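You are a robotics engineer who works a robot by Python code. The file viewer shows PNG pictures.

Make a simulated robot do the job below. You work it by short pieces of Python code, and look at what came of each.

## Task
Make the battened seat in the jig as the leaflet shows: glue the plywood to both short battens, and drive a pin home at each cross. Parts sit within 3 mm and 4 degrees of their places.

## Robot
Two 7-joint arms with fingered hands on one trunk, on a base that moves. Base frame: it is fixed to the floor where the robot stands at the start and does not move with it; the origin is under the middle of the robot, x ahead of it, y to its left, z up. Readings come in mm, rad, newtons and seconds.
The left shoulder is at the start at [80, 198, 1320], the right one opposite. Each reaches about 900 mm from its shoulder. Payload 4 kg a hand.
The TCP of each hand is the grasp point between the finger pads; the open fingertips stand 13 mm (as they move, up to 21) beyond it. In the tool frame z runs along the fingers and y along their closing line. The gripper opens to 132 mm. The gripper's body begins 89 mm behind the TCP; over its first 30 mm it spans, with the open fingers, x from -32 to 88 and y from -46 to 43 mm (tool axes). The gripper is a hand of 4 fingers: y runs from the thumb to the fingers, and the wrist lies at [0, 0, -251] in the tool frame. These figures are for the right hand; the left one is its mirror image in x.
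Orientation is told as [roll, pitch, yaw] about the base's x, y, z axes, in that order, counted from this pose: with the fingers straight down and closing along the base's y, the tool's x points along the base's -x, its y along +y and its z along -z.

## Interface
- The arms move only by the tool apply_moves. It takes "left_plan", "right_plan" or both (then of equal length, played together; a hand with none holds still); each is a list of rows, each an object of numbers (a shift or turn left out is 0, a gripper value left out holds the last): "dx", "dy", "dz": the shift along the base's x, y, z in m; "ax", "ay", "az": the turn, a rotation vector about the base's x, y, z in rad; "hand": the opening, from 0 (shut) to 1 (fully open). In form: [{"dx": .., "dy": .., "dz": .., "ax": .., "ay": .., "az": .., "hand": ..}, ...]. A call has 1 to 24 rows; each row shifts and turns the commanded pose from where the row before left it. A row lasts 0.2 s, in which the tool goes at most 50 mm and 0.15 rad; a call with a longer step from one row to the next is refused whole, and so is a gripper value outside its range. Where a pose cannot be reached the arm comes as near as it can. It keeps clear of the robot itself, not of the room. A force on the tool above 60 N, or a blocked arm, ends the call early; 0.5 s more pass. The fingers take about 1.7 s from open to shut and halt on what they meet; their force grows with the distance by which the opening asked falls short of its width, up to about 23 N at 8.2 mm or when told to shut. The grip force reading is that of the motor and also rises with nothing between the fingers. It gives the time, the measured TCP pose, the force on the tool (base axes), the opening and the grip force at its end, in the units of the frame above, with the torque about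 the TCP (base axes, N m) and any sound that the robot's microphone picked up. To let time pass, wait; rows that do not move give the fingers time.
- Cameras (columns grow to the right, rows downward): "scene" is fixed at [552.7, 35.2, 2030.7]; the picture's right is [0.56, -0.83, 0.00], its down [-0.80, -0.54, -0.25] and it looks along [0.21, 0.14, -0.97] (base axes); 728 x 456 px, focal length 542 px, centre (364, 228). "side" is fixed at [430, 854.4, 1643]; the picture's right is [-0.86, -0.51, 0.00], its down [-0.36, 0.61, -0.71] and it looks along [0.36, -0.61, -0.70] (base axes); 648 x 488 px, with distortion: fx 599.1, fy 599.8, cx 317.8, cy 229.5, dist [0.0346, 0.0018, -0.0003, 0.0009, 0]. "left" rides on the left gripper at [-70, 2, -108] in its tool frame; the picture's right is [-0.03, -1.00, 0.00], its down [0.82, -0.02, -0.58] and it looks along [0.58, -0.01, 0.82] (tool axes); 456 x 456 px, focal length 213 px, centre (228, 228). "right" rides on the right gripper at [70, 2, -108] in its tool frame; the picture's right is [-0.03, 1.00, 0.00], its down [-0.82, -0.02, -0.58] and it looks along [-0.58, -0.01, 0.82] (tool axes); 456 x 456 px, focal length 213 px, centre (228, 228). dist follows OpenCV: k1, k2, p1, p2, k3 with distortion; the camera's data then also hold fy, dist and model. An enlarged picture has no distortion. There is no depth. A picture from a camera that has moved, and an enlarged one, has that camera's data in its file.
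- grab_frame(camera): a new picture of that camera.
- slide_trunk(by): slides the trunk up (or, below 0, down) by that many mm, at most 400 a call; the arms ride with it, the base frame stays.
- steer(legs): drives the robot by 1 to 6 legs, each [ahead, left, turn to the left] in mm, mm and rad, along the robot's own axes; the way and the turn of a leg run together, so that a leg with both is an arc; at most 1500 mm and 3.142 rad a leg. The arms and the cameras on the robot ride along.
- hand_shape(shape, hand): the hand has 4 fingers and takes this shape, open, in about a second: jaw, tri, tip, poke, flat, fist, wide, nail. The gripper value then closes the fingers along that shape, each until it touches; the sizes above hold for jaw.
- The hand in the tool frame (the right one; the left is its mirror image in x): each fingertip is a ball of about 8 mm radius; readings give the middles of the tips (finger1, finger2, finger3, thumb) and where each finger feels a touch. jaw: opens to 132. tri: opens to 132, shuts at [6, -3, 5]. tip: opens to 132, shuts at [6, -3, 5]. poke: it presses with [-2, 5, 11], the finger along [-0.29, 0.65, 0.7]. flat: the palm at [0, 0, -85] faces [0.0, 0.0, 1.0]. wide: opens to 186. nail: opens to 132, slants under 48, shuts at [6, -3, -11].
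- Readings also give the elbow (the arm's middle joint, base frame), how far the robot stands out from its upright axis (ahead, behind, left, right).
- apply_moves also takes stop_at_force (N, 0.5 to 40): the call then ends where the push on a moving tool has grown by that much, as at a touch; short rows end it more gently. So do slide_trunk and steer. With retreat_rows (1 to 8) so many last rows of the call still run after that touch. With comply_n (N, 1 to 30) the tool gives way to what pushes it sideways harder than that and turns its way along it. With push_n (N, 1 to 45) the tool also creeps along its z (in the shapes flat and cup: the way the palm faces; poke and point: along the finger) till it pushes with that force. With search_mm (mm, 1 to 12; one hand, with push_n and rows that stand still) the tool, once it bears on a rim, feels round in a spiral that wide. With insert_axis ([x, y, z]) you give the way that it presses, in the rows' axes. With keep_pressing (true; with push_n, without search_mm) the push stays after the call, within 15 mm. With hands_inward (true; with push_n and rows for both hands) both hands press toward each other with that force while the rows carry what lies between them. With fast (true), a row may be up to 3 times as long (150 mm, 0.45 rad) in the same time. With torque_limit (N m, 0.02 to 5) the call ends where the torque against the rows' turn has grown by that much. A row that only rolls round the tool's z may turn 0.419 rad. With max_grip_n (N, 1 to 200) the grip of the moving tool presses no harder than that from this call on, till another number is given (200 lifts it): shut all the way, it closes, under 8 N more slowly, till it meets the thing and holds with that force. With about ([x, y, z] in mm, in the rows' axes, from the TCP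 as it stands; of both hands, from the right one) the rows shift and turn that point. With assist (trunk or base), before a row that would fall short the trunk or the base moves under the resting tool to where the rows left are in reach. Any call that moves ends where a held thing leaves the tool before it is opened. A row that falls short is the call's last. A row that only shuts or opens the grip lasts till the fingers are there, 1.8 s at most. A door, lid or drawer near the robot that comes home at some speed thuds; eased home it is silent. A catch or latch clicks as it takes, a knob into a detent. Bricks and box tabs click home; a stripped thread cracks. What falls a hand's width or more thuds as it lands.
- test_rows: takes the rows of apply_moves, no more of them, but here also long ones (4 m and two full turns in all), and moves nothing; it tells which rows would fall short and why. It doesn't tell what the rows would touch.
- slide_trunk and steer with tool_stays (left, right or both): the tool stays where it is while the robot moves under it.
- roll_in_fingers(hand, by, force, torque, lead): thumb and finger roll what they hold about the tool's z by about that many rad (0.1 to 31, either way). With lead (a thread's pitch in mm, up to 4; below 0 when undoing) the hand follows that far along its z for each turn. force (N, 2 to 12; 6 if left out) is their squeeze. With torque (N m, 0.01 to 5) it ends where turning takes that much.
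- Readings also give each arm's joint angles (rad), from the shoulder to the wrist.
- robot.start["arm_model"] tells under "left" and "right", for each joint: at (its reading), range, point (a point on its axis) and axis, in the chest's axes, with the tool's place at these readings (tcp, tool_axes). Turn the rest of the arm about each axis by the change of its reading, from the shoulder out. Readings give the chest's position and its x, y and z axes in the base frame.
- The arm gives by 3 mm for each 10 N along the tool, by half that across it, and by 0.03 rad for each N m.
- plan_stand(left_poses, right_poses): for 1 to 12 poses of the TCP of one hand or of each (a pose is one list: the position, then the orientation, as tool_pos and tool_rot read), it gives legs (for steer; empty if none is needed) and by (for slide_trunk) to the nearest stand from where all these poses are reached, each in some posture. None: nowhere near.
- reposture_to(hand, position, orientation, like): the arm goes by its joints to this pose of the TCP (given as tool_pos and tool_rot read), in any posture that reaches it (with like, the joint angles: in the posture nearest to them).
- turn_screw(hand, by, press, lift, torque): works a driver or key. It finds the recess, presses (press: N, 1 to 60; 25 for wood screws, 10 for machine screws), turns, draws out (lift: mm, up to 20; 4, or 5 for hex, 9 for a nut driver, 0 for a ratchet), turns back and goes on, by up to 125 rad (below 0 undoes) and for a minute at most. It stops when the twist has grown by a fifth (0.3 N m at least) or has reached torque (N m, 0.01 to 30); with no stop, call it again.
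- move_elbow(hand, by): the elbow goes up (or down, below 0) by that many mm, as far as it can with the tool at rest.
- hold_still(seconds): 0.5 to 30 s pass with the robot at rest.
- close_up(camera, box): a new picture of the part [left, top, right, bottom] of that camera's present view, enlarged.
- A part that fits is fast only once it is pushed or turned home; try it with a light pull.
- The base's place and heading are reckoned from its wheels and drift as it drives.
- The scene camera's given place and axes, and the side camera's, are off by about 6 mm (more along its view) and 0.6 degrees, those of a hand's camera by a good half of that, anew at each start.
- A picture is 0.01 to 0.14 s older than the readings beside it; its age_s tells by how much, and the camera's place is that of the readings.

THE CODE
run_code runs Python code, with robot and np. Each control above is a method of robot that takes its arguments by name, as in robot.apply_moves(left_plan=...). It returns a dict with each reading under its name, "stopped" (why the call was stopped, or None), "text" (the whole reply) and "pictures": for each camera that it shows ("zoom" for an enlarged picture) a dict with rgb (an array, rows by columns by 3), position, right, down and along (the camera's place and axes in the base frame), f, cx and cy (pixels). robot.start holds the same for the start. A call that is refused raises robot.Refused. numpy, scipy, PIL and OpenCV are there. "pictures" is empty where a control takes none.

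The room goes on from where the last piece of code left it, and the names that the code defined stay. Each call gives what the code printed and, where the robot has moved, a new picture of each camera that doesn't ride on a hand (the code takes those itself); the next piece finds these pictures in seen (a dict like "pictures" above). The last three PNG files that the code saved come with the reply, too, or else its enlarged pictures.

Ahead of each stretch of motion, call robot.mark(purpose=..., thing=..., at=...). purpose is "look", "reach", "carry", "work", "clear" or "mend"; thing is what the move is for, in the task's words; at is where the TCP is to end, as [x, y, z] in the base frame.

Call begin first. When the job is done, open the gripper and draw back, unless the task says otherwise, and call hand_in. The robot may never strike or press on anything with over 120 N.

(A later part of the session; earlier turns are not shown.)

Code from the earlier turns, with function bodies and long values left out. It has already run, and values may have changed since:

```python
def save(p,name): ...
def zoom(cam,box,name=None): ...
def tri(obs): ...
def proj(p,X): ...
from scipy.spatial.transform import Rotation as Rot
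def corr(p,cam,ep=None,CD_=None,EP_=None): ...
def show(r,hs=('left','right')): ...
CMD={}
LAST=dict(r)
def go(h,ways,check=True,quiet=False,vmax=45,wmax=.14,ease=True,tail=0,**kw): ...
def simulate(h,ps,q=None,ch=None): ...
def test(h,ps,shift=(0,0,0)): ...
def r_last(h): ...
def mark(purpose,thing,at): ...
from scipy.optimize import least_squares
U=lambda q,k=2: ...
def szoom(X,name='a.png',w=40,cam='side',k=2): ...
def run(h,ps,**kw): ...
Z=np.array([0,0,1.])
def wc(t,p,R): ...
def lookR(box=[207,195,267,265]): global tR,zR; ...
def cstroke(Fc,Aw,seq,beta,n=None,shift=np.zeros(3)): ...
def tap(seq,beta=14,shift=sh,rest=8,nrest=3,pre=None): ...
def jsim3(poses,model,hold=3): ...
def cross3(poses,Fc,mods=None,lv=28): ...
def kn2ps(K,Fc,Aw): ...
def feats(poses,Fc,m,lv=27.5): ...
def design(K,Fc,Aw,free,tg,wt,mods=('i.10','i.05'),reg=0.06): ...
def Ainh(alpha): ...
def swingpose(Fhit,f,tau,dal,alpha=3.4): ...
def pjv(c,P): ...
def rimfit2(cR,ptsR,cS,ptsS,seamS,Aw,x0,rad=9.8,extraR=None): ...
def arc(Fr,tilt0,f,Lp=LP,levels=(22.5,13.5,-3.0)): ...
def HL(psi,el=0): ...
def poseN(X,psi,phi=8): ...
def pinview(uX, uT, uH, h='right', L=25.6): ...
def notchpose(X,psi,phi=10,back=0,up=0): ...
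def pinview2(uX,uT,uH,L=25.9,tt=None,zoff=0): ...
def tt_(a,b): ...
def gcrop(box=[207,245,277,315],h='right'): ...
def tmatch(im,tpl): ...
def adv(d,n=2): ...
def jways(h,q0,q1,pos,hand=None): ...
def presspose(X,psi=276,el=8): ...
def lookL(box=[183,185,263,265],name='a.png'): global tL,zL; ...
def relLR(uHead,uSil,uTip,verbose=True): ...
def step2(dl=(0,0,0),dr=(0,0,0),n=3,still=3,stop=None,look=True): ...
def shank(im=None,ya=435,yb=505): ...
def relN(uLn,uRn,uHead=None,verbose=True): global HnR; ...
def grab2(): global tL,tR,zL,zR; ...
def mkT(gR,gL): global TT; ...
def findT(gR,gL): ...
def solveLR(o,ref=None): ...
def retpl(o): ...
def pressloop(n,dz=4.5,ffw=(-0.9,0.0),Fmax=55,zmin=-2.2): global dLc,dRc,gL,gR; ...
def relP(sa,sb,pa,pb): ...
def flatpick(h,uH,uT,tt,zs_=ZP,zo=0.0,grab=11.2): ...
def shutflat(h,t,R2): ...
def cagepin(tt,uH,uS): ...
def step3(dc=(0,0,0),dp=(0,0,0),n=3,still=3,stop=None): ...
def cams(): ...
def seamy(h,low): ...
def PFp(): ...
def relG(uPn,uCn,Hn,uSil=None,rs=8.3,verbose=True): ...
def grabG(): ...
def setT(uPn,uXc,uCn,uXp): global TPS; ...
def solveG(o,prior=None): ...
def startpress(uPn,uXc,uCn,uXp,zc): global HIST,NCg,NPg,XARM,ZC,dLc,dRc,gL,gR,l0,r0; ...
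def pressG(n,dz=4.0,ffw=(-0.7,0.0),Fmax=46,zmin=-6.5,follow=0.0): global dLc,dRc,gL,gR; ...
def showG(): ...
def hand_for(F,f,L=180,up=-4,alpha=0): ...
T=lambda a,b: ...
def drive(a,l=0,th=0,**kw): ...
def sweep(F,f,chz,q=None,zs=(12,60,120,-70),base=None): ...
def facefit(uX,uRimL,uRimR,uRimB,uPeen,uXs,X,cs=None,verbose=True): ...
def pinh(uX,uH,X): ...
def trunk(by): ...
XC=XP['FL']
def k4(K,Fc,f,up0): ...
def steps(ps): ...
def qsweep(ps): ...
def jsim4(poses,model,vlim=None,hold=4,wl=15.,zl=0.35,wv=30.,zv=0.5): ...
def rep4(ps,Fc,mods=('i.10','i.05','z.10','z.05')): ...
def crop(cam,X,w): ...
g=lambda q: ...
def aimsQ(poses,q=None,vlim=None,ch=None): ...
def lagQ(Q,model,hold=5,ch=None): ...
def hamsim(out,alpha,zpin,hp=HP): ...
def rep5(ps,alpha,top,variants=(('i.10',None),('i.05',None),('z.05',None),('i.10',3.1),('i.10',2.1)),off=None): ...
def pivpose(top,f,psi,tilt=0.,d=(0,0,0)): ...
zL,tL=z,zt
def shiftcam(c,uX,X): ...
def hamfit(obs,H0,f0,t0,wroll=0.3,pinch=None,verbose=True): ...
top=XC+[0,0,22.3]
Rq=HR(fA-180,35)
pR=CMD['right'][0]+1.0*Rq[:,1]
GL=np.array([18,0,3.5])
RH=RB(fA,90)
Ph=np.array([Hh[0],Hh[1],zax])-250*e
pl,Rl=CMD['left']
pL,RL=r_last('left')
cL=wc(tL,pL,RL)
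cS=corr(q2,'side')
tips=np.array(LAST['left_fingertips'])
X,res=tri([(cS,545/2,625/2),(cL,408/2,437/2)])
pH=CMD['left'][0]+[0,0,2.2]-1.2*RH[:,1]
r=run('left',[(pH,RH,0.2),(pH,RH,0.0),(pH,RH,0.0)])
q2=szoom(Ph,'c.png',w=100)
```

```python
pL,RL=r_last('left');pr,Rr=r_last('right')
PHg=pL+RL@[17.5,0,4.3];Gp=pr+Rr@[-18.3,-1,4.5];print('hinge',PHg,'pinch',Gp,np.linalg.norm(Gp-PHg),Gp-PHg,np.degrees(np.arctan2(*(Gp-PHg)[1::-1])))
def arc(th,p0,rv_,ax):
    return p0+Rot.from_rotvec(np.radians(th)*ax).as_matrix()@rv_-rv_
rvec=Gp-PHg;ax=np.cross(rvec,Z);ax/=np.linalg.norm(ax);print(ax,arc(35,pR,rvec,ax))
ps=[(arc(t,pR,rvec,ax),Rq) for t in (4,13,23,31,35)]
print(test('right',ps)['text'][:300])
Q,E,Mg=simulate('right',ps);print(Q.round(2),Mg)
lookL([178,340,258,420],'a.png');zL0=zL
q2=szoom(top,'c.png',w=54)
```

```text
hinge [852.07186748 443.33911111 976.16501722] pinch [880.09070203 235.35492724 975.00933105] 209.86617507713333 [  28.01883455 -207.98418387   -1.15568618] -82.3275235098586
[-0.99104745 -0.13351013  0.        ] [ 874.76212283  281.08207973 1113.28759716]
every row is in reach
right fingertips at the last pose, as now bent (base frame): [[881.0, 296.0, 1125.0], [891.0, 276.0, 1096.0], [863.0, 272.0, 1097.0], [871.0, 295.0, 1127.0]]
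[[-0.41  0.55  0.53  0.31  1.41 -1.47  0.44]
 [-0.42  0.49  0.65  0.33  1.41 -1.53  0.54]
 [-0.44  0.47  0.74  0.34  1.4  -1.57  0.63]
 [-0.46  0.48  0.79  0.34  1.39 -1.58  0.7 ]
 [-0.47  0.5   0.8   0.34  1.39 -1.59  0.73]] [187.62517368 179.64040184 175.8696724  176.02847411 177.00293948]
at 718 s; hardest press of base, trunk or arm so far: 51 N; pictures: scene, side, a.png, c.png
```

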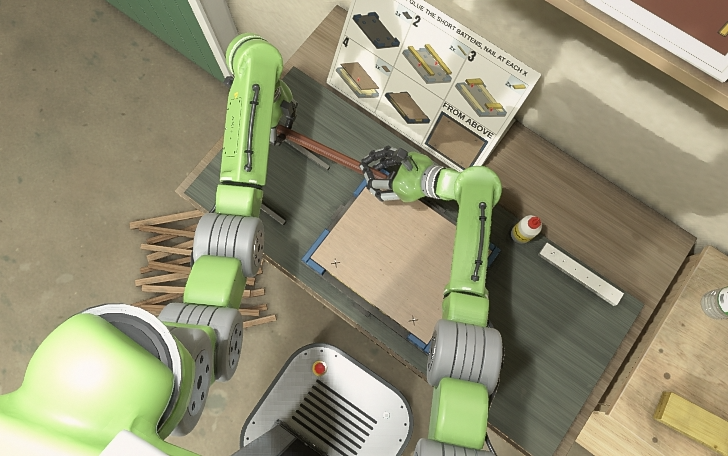

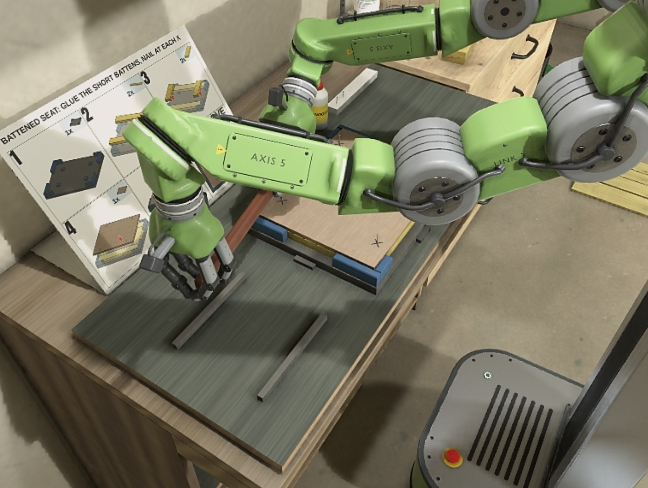

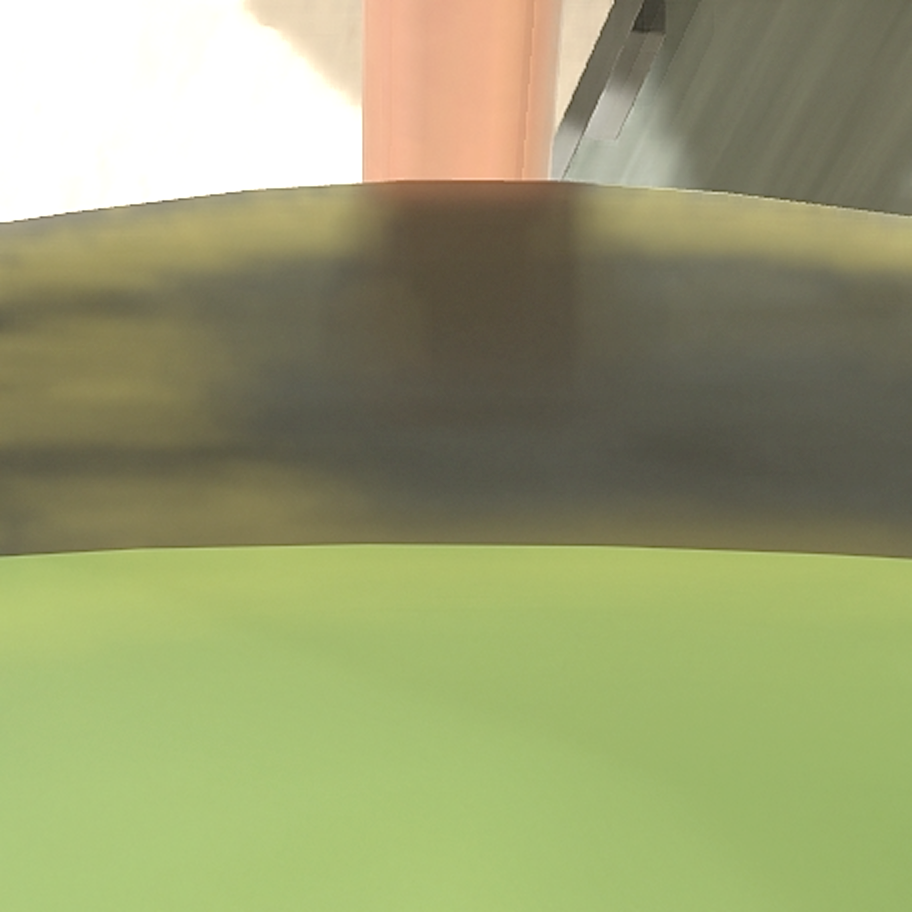

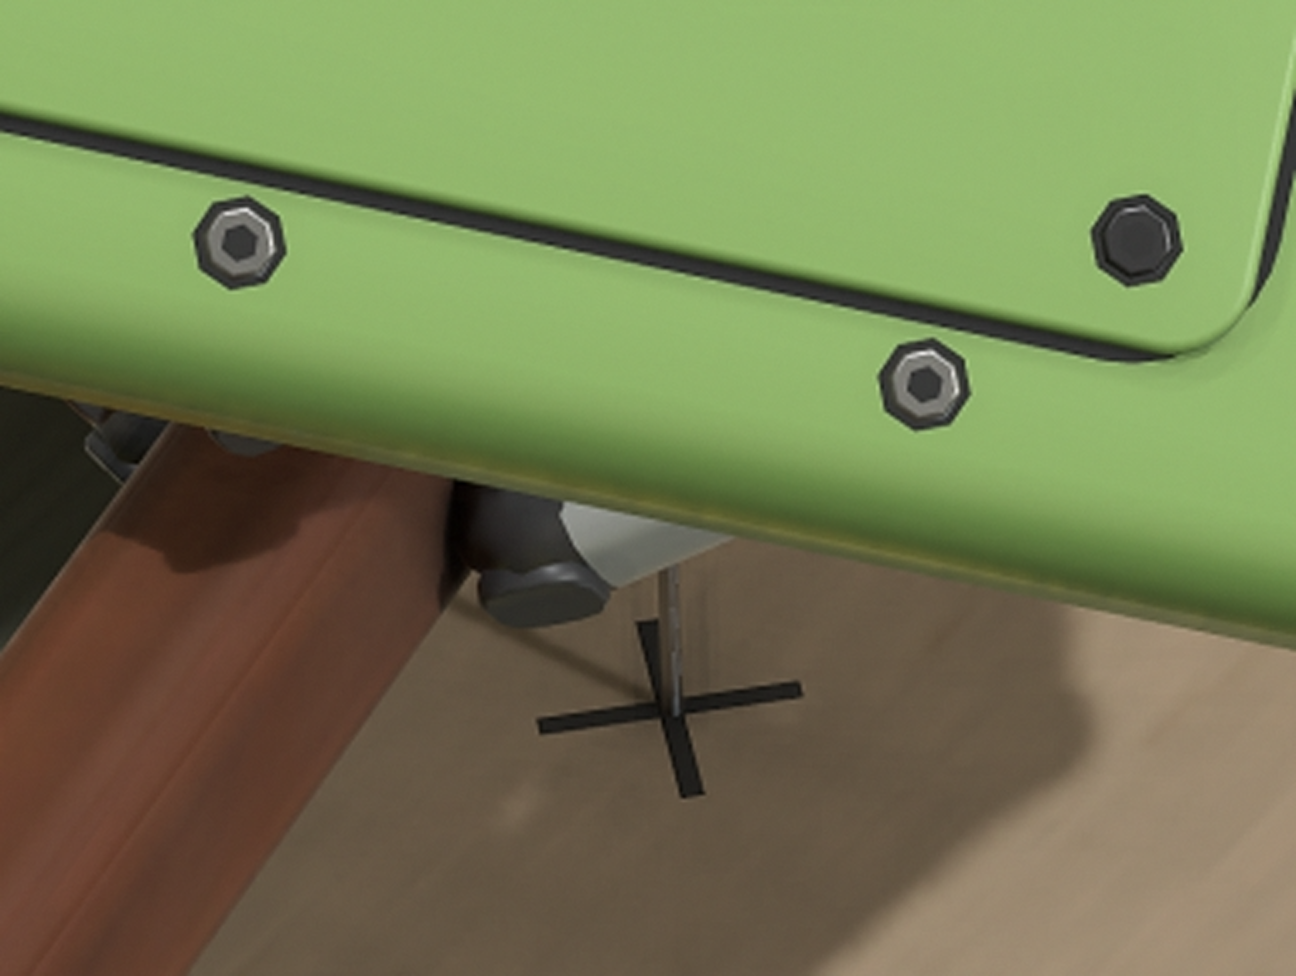

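```python
mark('work','hammer',ps[-1][0])
r=run('right',ps+[ps[-1]]*2)
show(r,('left',));print(r['left_fingertips'],r['left_touch'],r.get('left_mean force'))
lookL([128,110,348,330],'a.png')
q2=szoom(top,'c.png',w=54)
lookR([108,110,348,350])
```

```text
t 719.2 stopped: None
  right [876.9, 280.4, 1112.7] [ -0.2  54.8 -82. ] F [0.2, -0.3, -4.7] T [-0.06, -0.02, -0.02] gap 2.2 grip 22.9 q [-0.466, 0.461, 0.838, 0.354, 1.393, -1.607, 0.742]
  >> right joints allow a turn about the tool's z of: [2.269, -3.84] | hardest press of base, trunk or arm so far: 51 N | stops so far: 2
 tips [[17.9, 6.3, 4.9], [-17.6, 12.5, 3.8], [-17.9, -14.5, 3.9], [18.7, -3.7, 4.7]] touch [None, [-18.0, 8.3, 4.1], [-18.6, -10.2, 4.2], None] meanF [0.17, 0.83, -3.77]
t 719.2 stopped: None
  left [853.0, 463.8, 980.8] [ 0.3 -0.3 98.3] F [0.1, -0.7, 1.7] T [-0.11, 0.02, -0.03] gap 4.3 grip 23.0 q [0.49, 0.278, 0.641, 0.897, 0.826, -2.285, -2.667]
  >> right joints allow a turn about the tool's z of: [2.269, -3.84] | hardest press of base, trunk or arm so far: 51 N | stops so far: 2
[[-18.1, 4.6, 3.3], [17.9, 12.8, 3.9], [17.5, -10.2, 4.8], [-18.4, -4.0, 4.6]] [None, [19.2, 9.3, 5.0], [17.8, -7.6, 5.7], None] [-0.17, 0.01, 1.36]
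at 719 s; hardest press of base, trunk or arm so far: 51 N; pictures: scene, side, a.png, c.png, b.png
```

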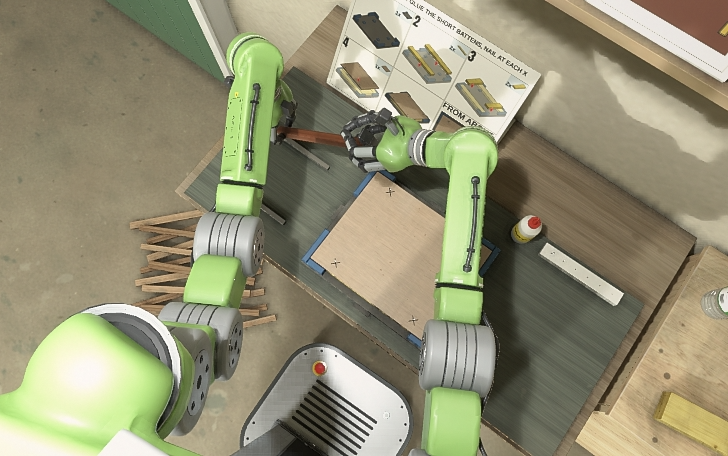

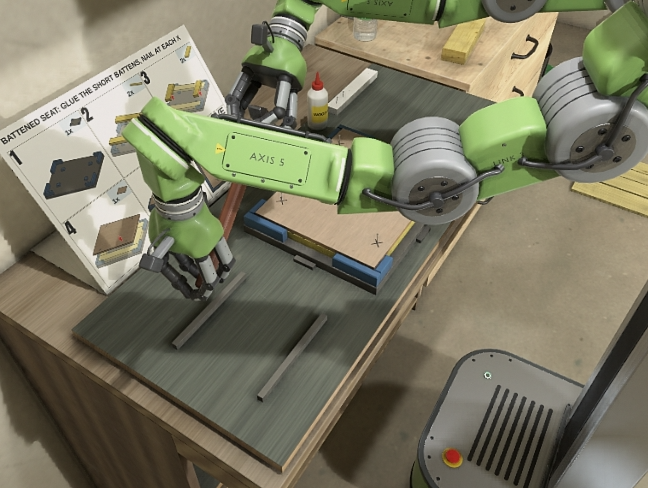

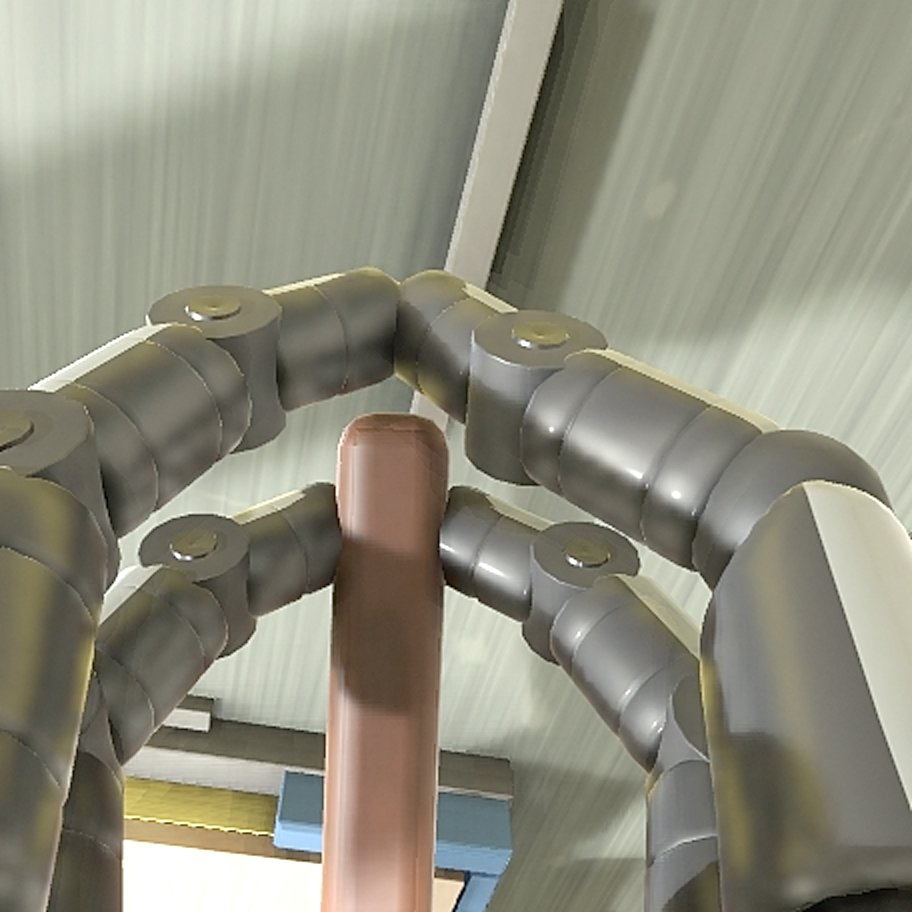

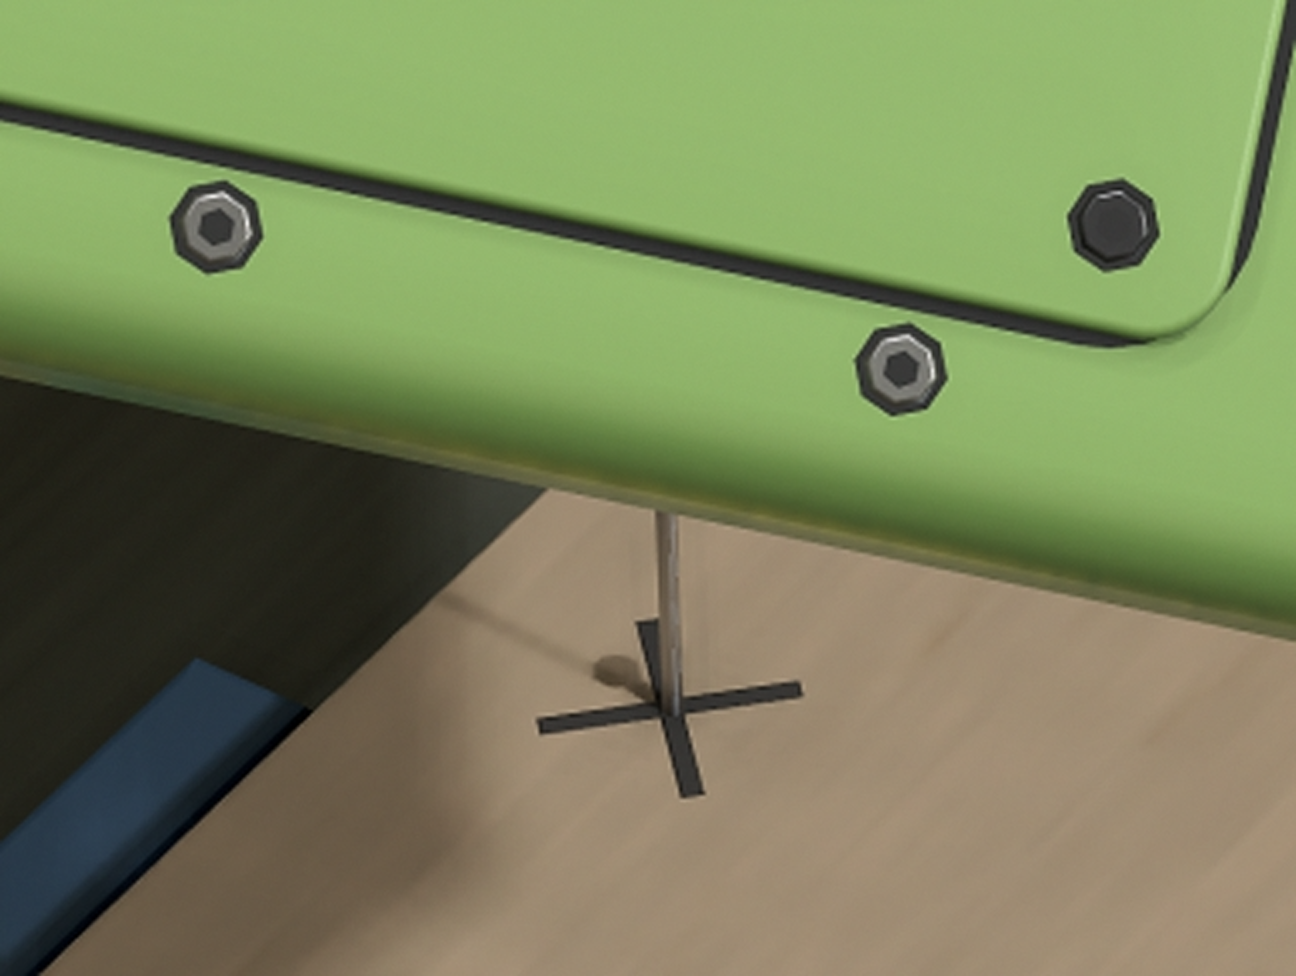

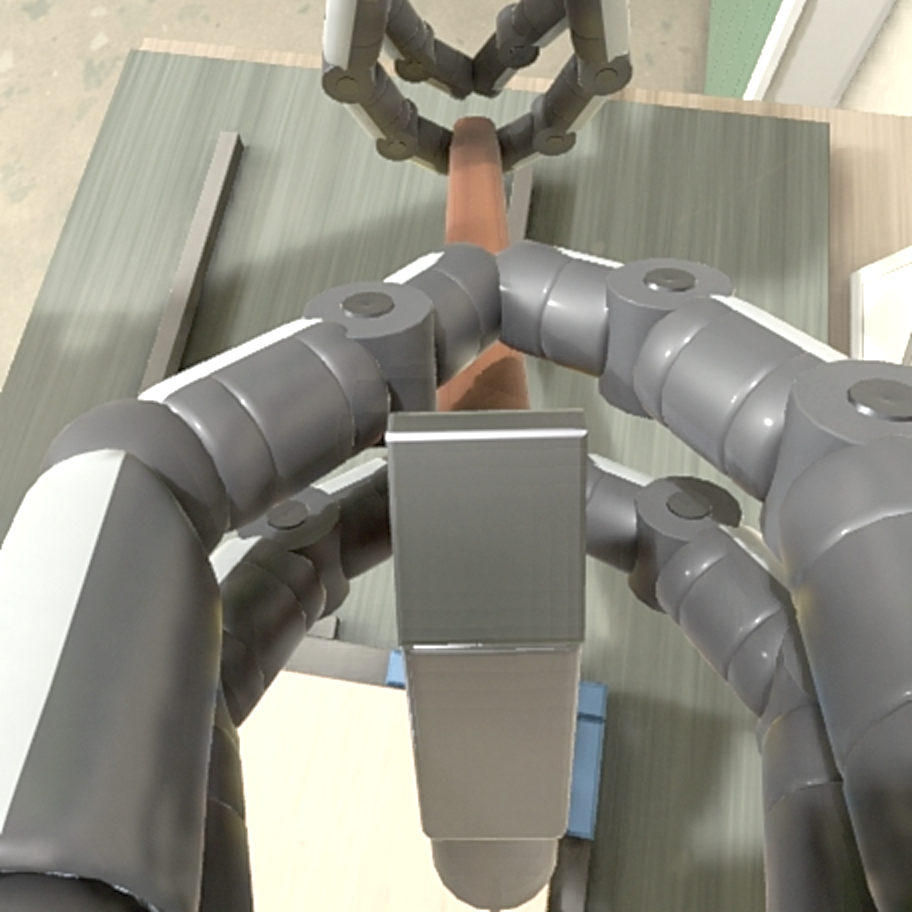

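```python
def tailpx(th,dl=20,dz=0):
    a=np.radians(th);ee=np.array([np.cos(a),0,-np.sin(a)]);uu=np.array([-np.sin(a),0,-np.cos(a)]);h=np.array([17.5,0,4.3])
    return [(proj(tL,h-l*ee+(u+dz)*uu)*2).round() for l,u in((dl,10),(dl-3,13),(dl,-10))]
print(tailpx(0),tailpx(35))
q3=szoom(PHg,'c.png',w=60)
zs=zoom('scene',[255,110,315,148]);save(U(zs,2),'b.png')
lookL([193,195,253,255],'a.png')
```

```text
[array([403., 448.]), array([402., 477.]), array([403., 380.])] [array([404., 389.]), array([403., 407.]), array([403., 401.])]
at 719 s; hardest press of base, trunk or arm so far: 51 N; pictures: c.png, b.png, a.png
```

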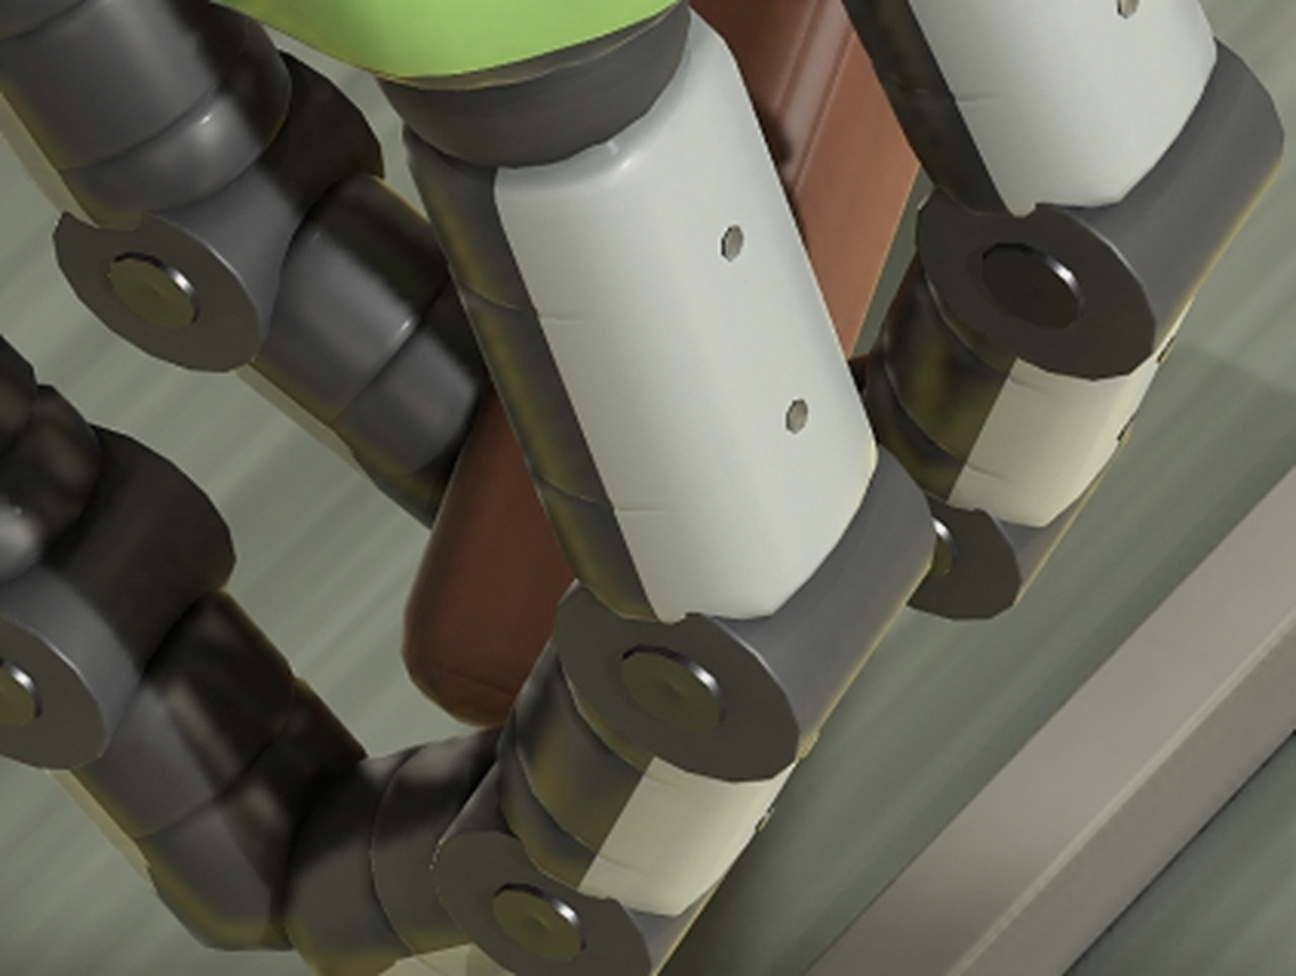

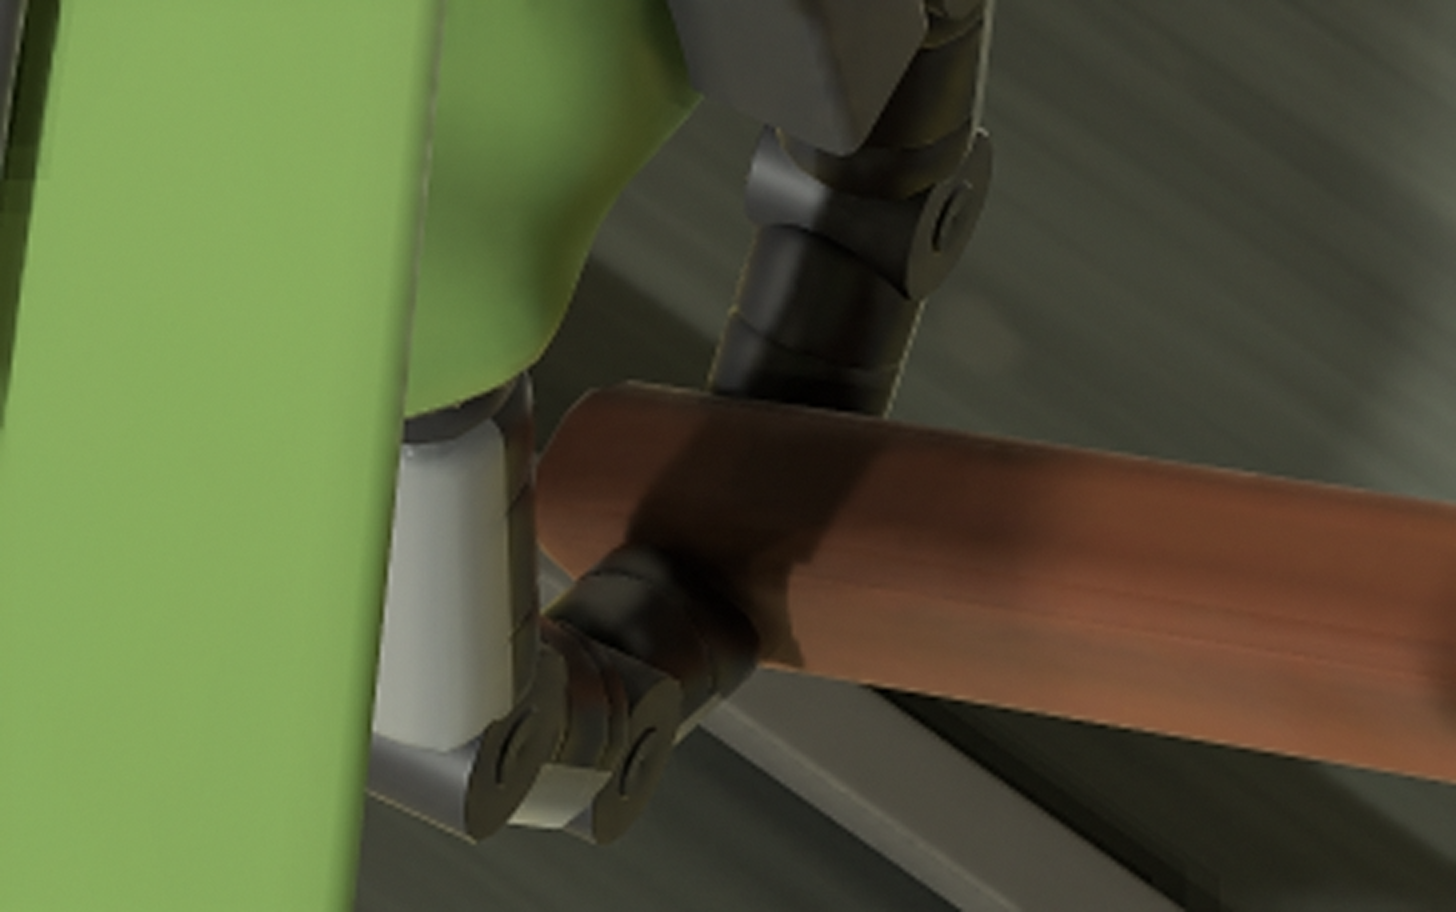

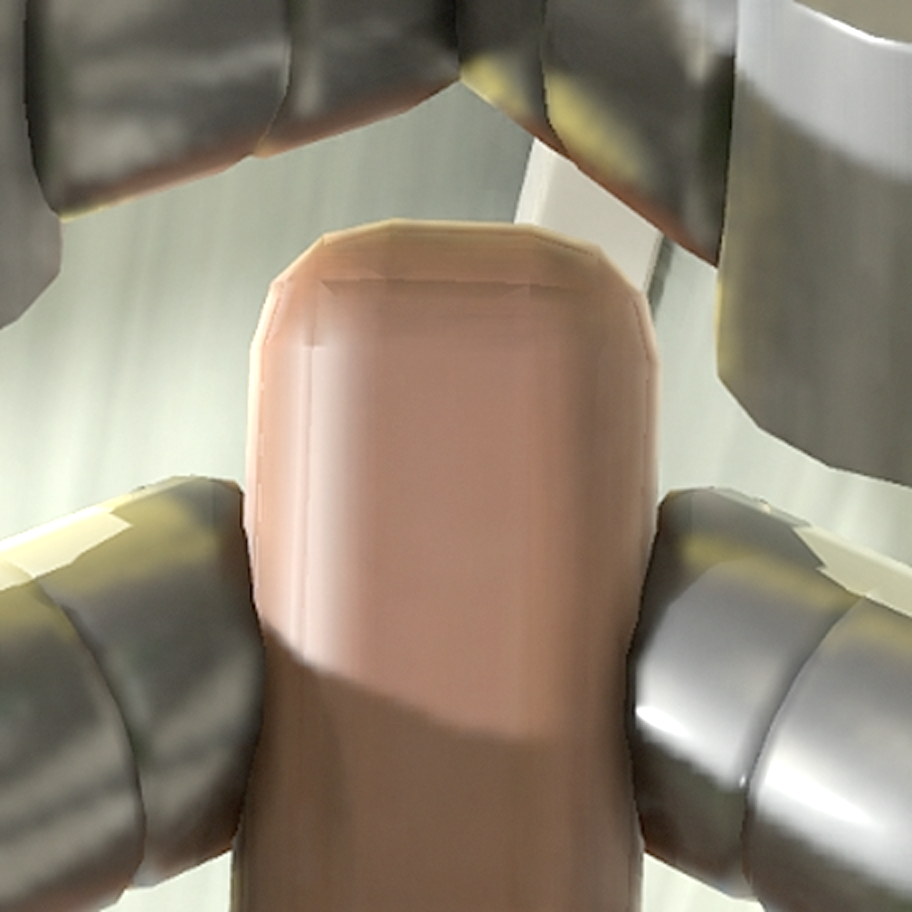

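```python
pt=CMD['right'][0]
mark('work','pin',pt)
r=run('right',[(pt,Rq,0.3),(pt,Rq,0.3)])
show(r,('left',));print(r['left_fingertips'],r['left_touch'],r.get('left_mean force'))
print([l for l in r['text'].split('\n') if 'sound' in l or 'hear' in l])
lookL([128,110,348,330],'a.png')
q2=szoom(top,'c.png',w=54)
lookR([108,110,348,350])
```

```text
t 720.8 stopped: None
  right [877.0, 280.6, 1112.7] [ -0.2  55.1 -82.1] F [-0.5, 0.8, -0.4] T [-0.02, 0.01, 0.01] gap 40.1 grip 0.1 q [-0.466, 0.463, 0.834, 0.354, 1.396, -1.604, 0.74]
  >> right joints allow a turn about the tool's z of: [2.269, -3.84] | heard: thud | hardest press of base, trunk or arm so far: 51 N | stops so far: 2
 tips [[17.9, 26.6, 4.6], [-18.0, 27.5, 4.6], [-18.1, -28.0, 4.3], [19.0, -28.2, 5.0]] touch None meanF [0.11, -0.66, -1.04]
t 720.8 stopped: None
  left [853.0, 464.0, 980.8] [ 0.3 -0.5 98.4] F [0.8, -1.3, -0.8] T [0.03, -0.02, 0.0] gap 4.2 grip 22.9 q [0.489, 0.278, 0.639, 0.897, 0.82, -2.283, -2.665]
  >> right joints allow a turn about the tool's z of: [2.269, -3.84] | heard: thud | hardest press of base, trunk or arm so far: 51 N | stops so far: 2
[[-18.1, 4.6, 3.3], [17.9, 12.8, 3.9], [17.5, -10.2, 4.8], [-18.4, -4.0, 4.6]] [None, [18.7, 10.1, 6.1], [19.2, -8.3, 6.3], None] [-0.16, 0.64, -0.41]
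['heard: thud']
at 721 s; hardest press of base, trunk or arm so far: 51 N; pictures: scene, side, a.png, c.png, b.png
```

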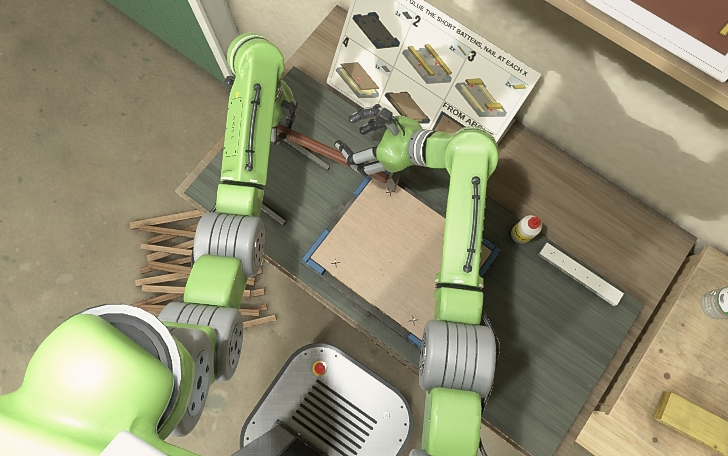

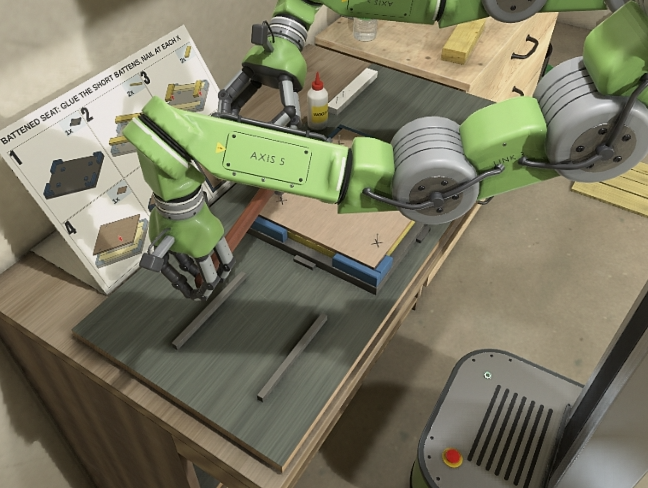

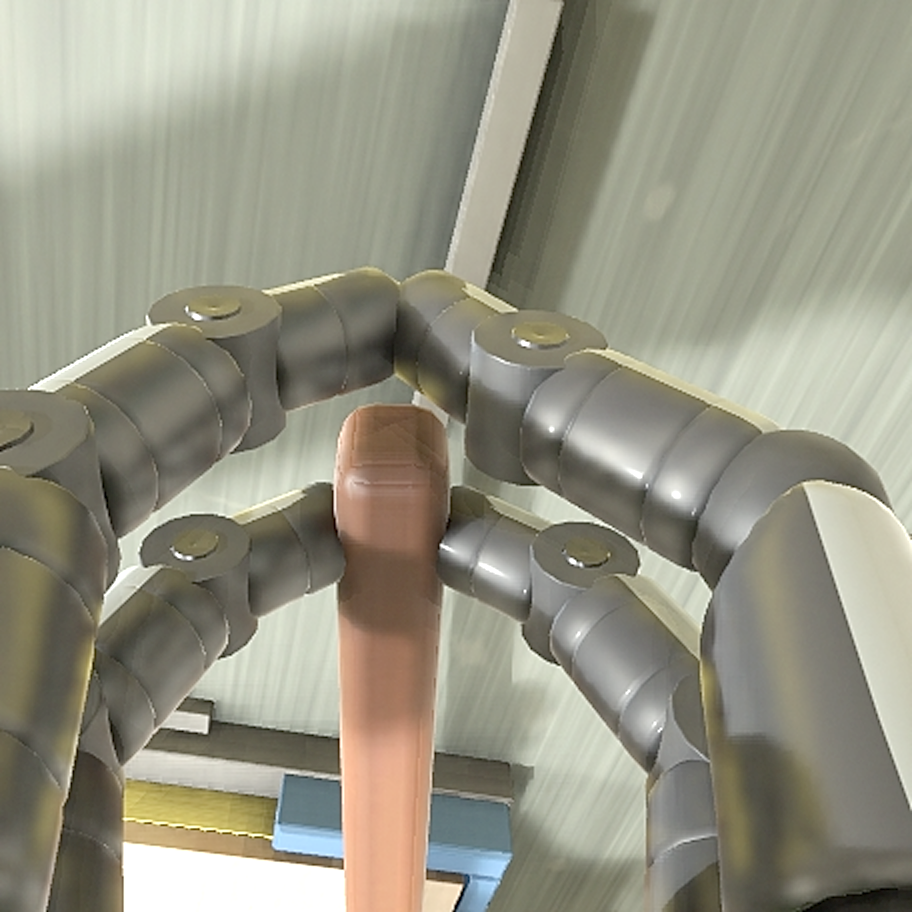

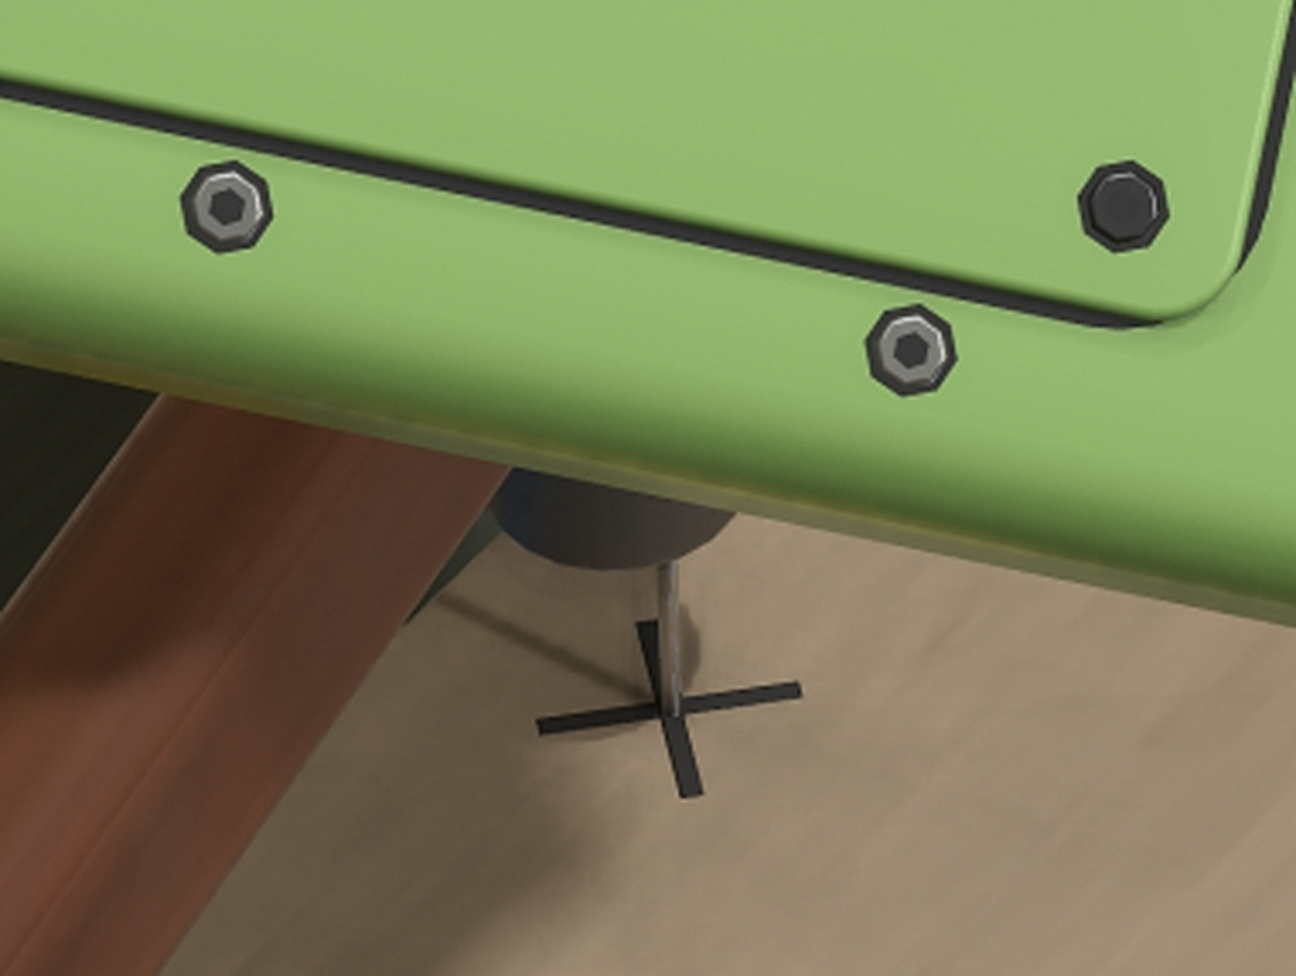

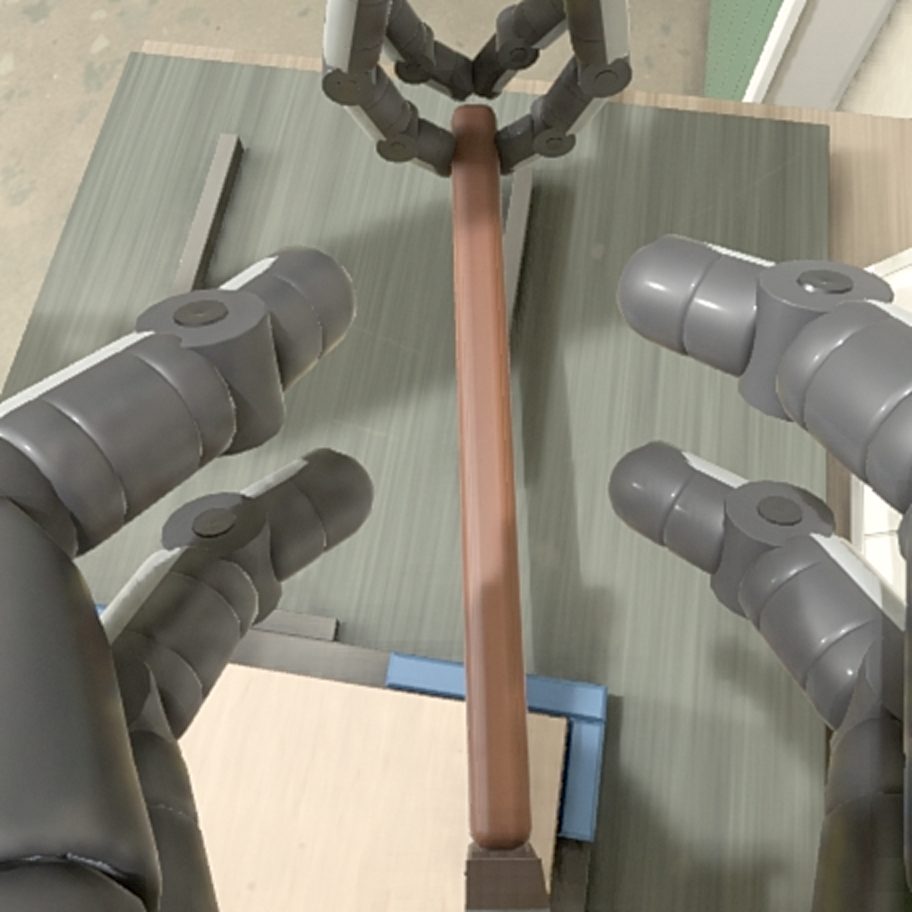

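```python
lookR([200,315,280,395])
zs=szoom(top+[0,0,40],'a.png',w=50,cam='scene')
print(r['text'])
```

```text
t: 720.8
left_tool_pos: [853.0, 464.0, 980.8]
left_tool_rot: [0.005, -0.008, 1.717]
left_contact_force: [0.8, -1.3, -0.8]
left_mean force: [-0.16, 0.64, -0.41]
left_torque: [0.03, -0.02, 0.0]
left_finger_gap: 4.2
left_grasp_force: 22.9
left_shape: jaw
left_fingertips: [[-18.1, 4.6, 3.3], [17.9, 12.8, 3.9], [17.5, -10.2, 4.8], [-18.4, -4.0, 4.6]]
left_touch: [-, [18.7, 10.1, 6.1], [19.2, -8.3, 6.3], -]
left_joint angles: [0.489, 0.278, 0.639, 0.897, 0.82, -2.283, -2.665]
left_elbow: [584.1, 312.5, 1194.6]
right_tool_pos: [877.0, 280.6, 1112.7]
right_tool_rot: [-0.004, 0.961, -1.433]
right_contact_force: [-0.5, 0.8, -0.4]
right_mean force: [0.11, -0.66, -1.04]
right_torque: [-0.02, 0.01, 0.01]
right_finger_gap: 40.1
right_grasp_force: 0.1
right_shape: jaw
right_fingertips: [[17.9, 26.6, 4.6], [-18.0, 27.5, 4.6], [-18.1, -28.0, 4.3], [19.0, -28.2, 5.0]]
right_joint angles: [-0.466, 0.463, 0.834, 0.354, 1.396, -1.604, 0.74]
right_elbow: [629.9, -66.5, 1269.1]
right joints allow a turn about the tool's z of: [2.269, -3.84]
trunk travel left (down, up): [-841.0, -1.0]
robot x, y, heading: [328.9, 18.8, 0.009]
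stands out: [641.0, 275.0, 533.0, 287.0]
chest position: [332.2, 20.5, 1431.5]
chest axes: [[1.0, 0.0089, -0.003], [-0.0089, 1.0, -0.0016], [0.003, 0.0016, 1.0]]
heard: thud
hardest press of base, trunk or arm so far: 51 N
stops so far: 2
at 721 s; hardest press of base, trunk or arm so far: 51 N; pictures: b.png, a.png
```

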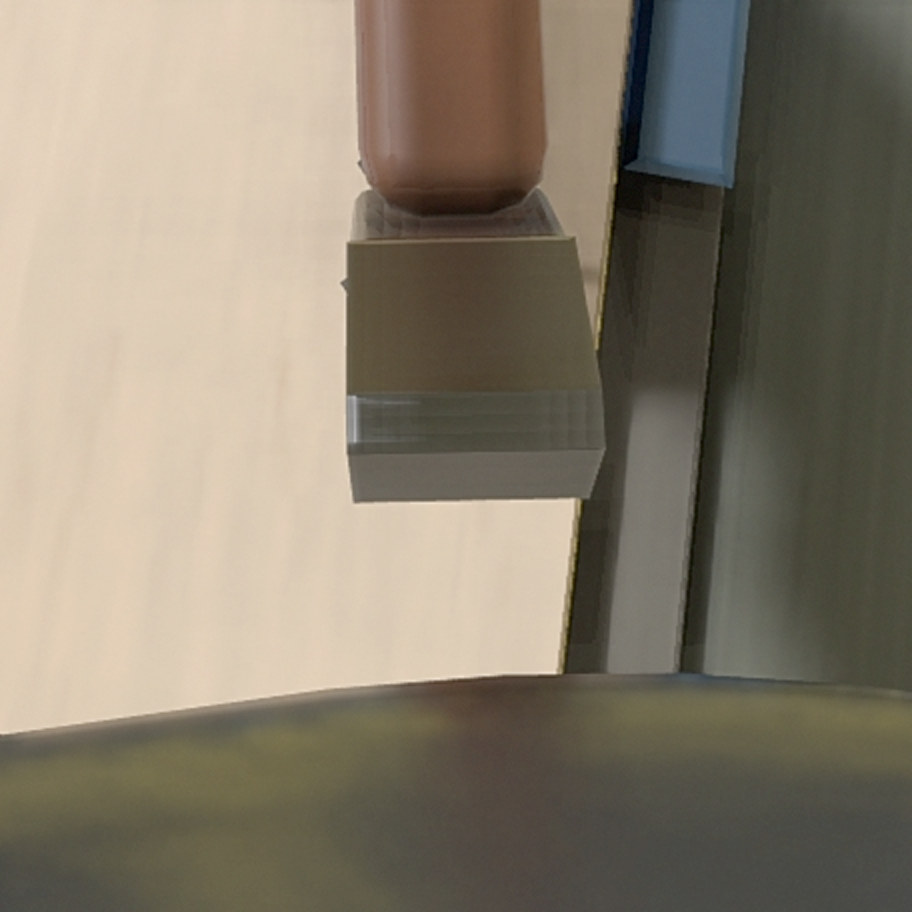

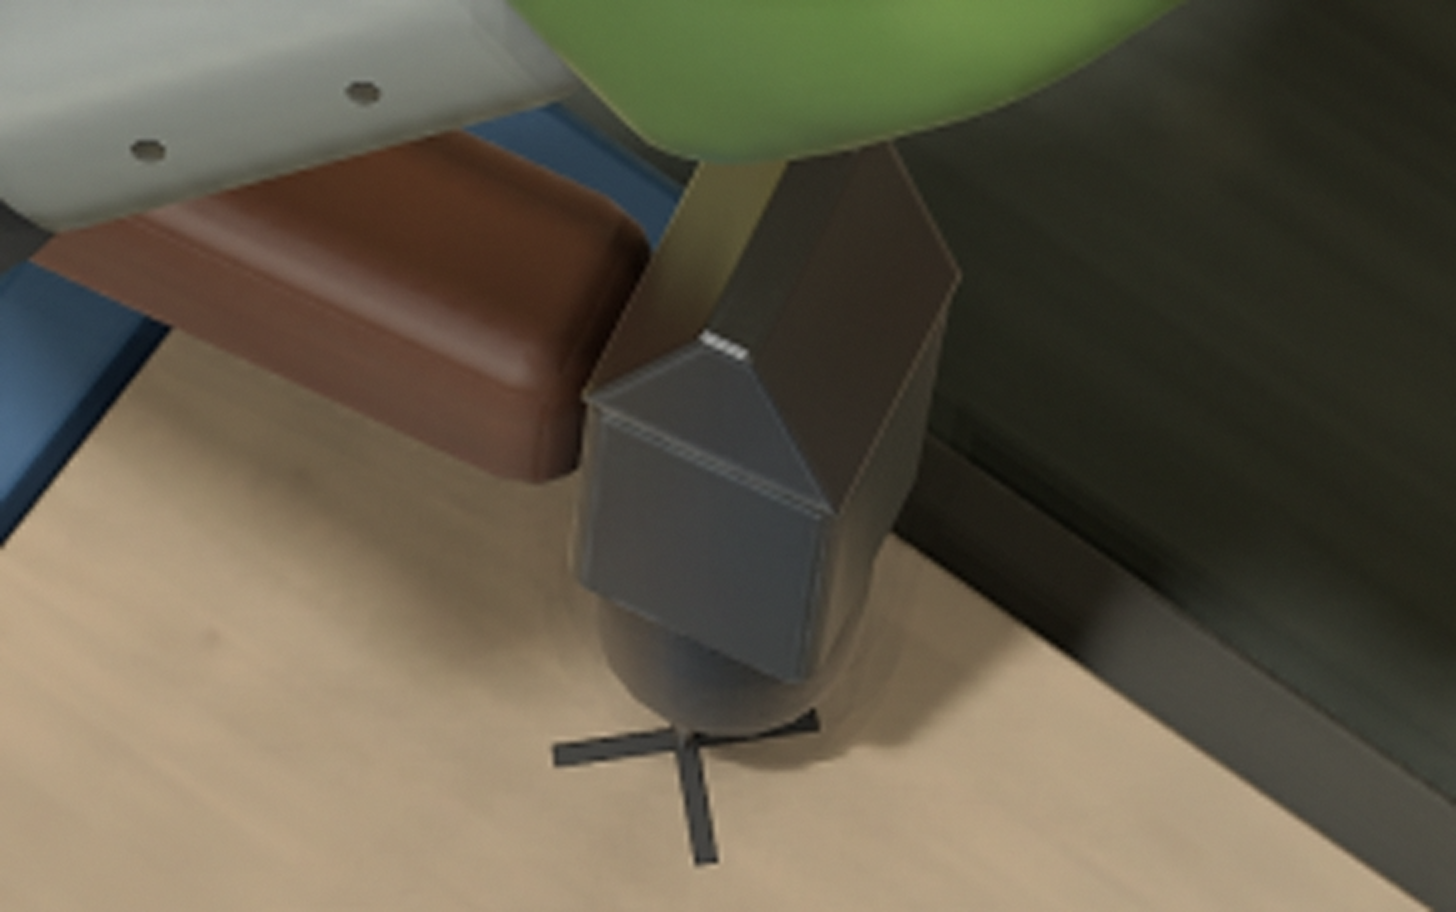

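```python
def rimfit(obs,X,r=9.8):
    # obs: (cam, [rim pixels 2x])
    ph=np.linspace(0,2*np.pi,361);C=np.c_[np.cos(ph),np.sin(ph),0*ph]*r
    def f(x):
        out=[]
        for c,pts in obs:
            u=proj(c,X+x+C)*2;s=np.linalg.norm(X-c['position'])/c['f']/2
            for p_ in pts:
                d=np.linalg.norm(u-p_,axis=1);i=d.argmin();out.append(np.sign((np.array(p_)-u[i])@(u[i]-u.mean(0)))*d[i]*s)
        return out
    s=least_squares(f,[0,0,20.],diff_step=1e-2);print('face-cross',s.x.round(1),np.round(s.fun,2));return s.x
c1=shiftcam(corr(q2,'side'),(670,709),XC);c2=shiftcam(corr(zs,'scene'),(686,742),XC)
rimfit([(c1,[(493,518),(550,559),(618,569),(680,555),(732,517)]),(c2,[(607,665),(650,715),(735,735),(790,718),(840,672)])],XC)
```

```text
face-cross [ 3.6  0.4 21.5] [-0.14 -0.06  0.08  0.06  0.07 -0.2   0.08 -0.05 -0.09  0.06]
at 721 s; hardest press of base, trunk or arm so far: 51 N; pictures: none, as the robot has not moved
```

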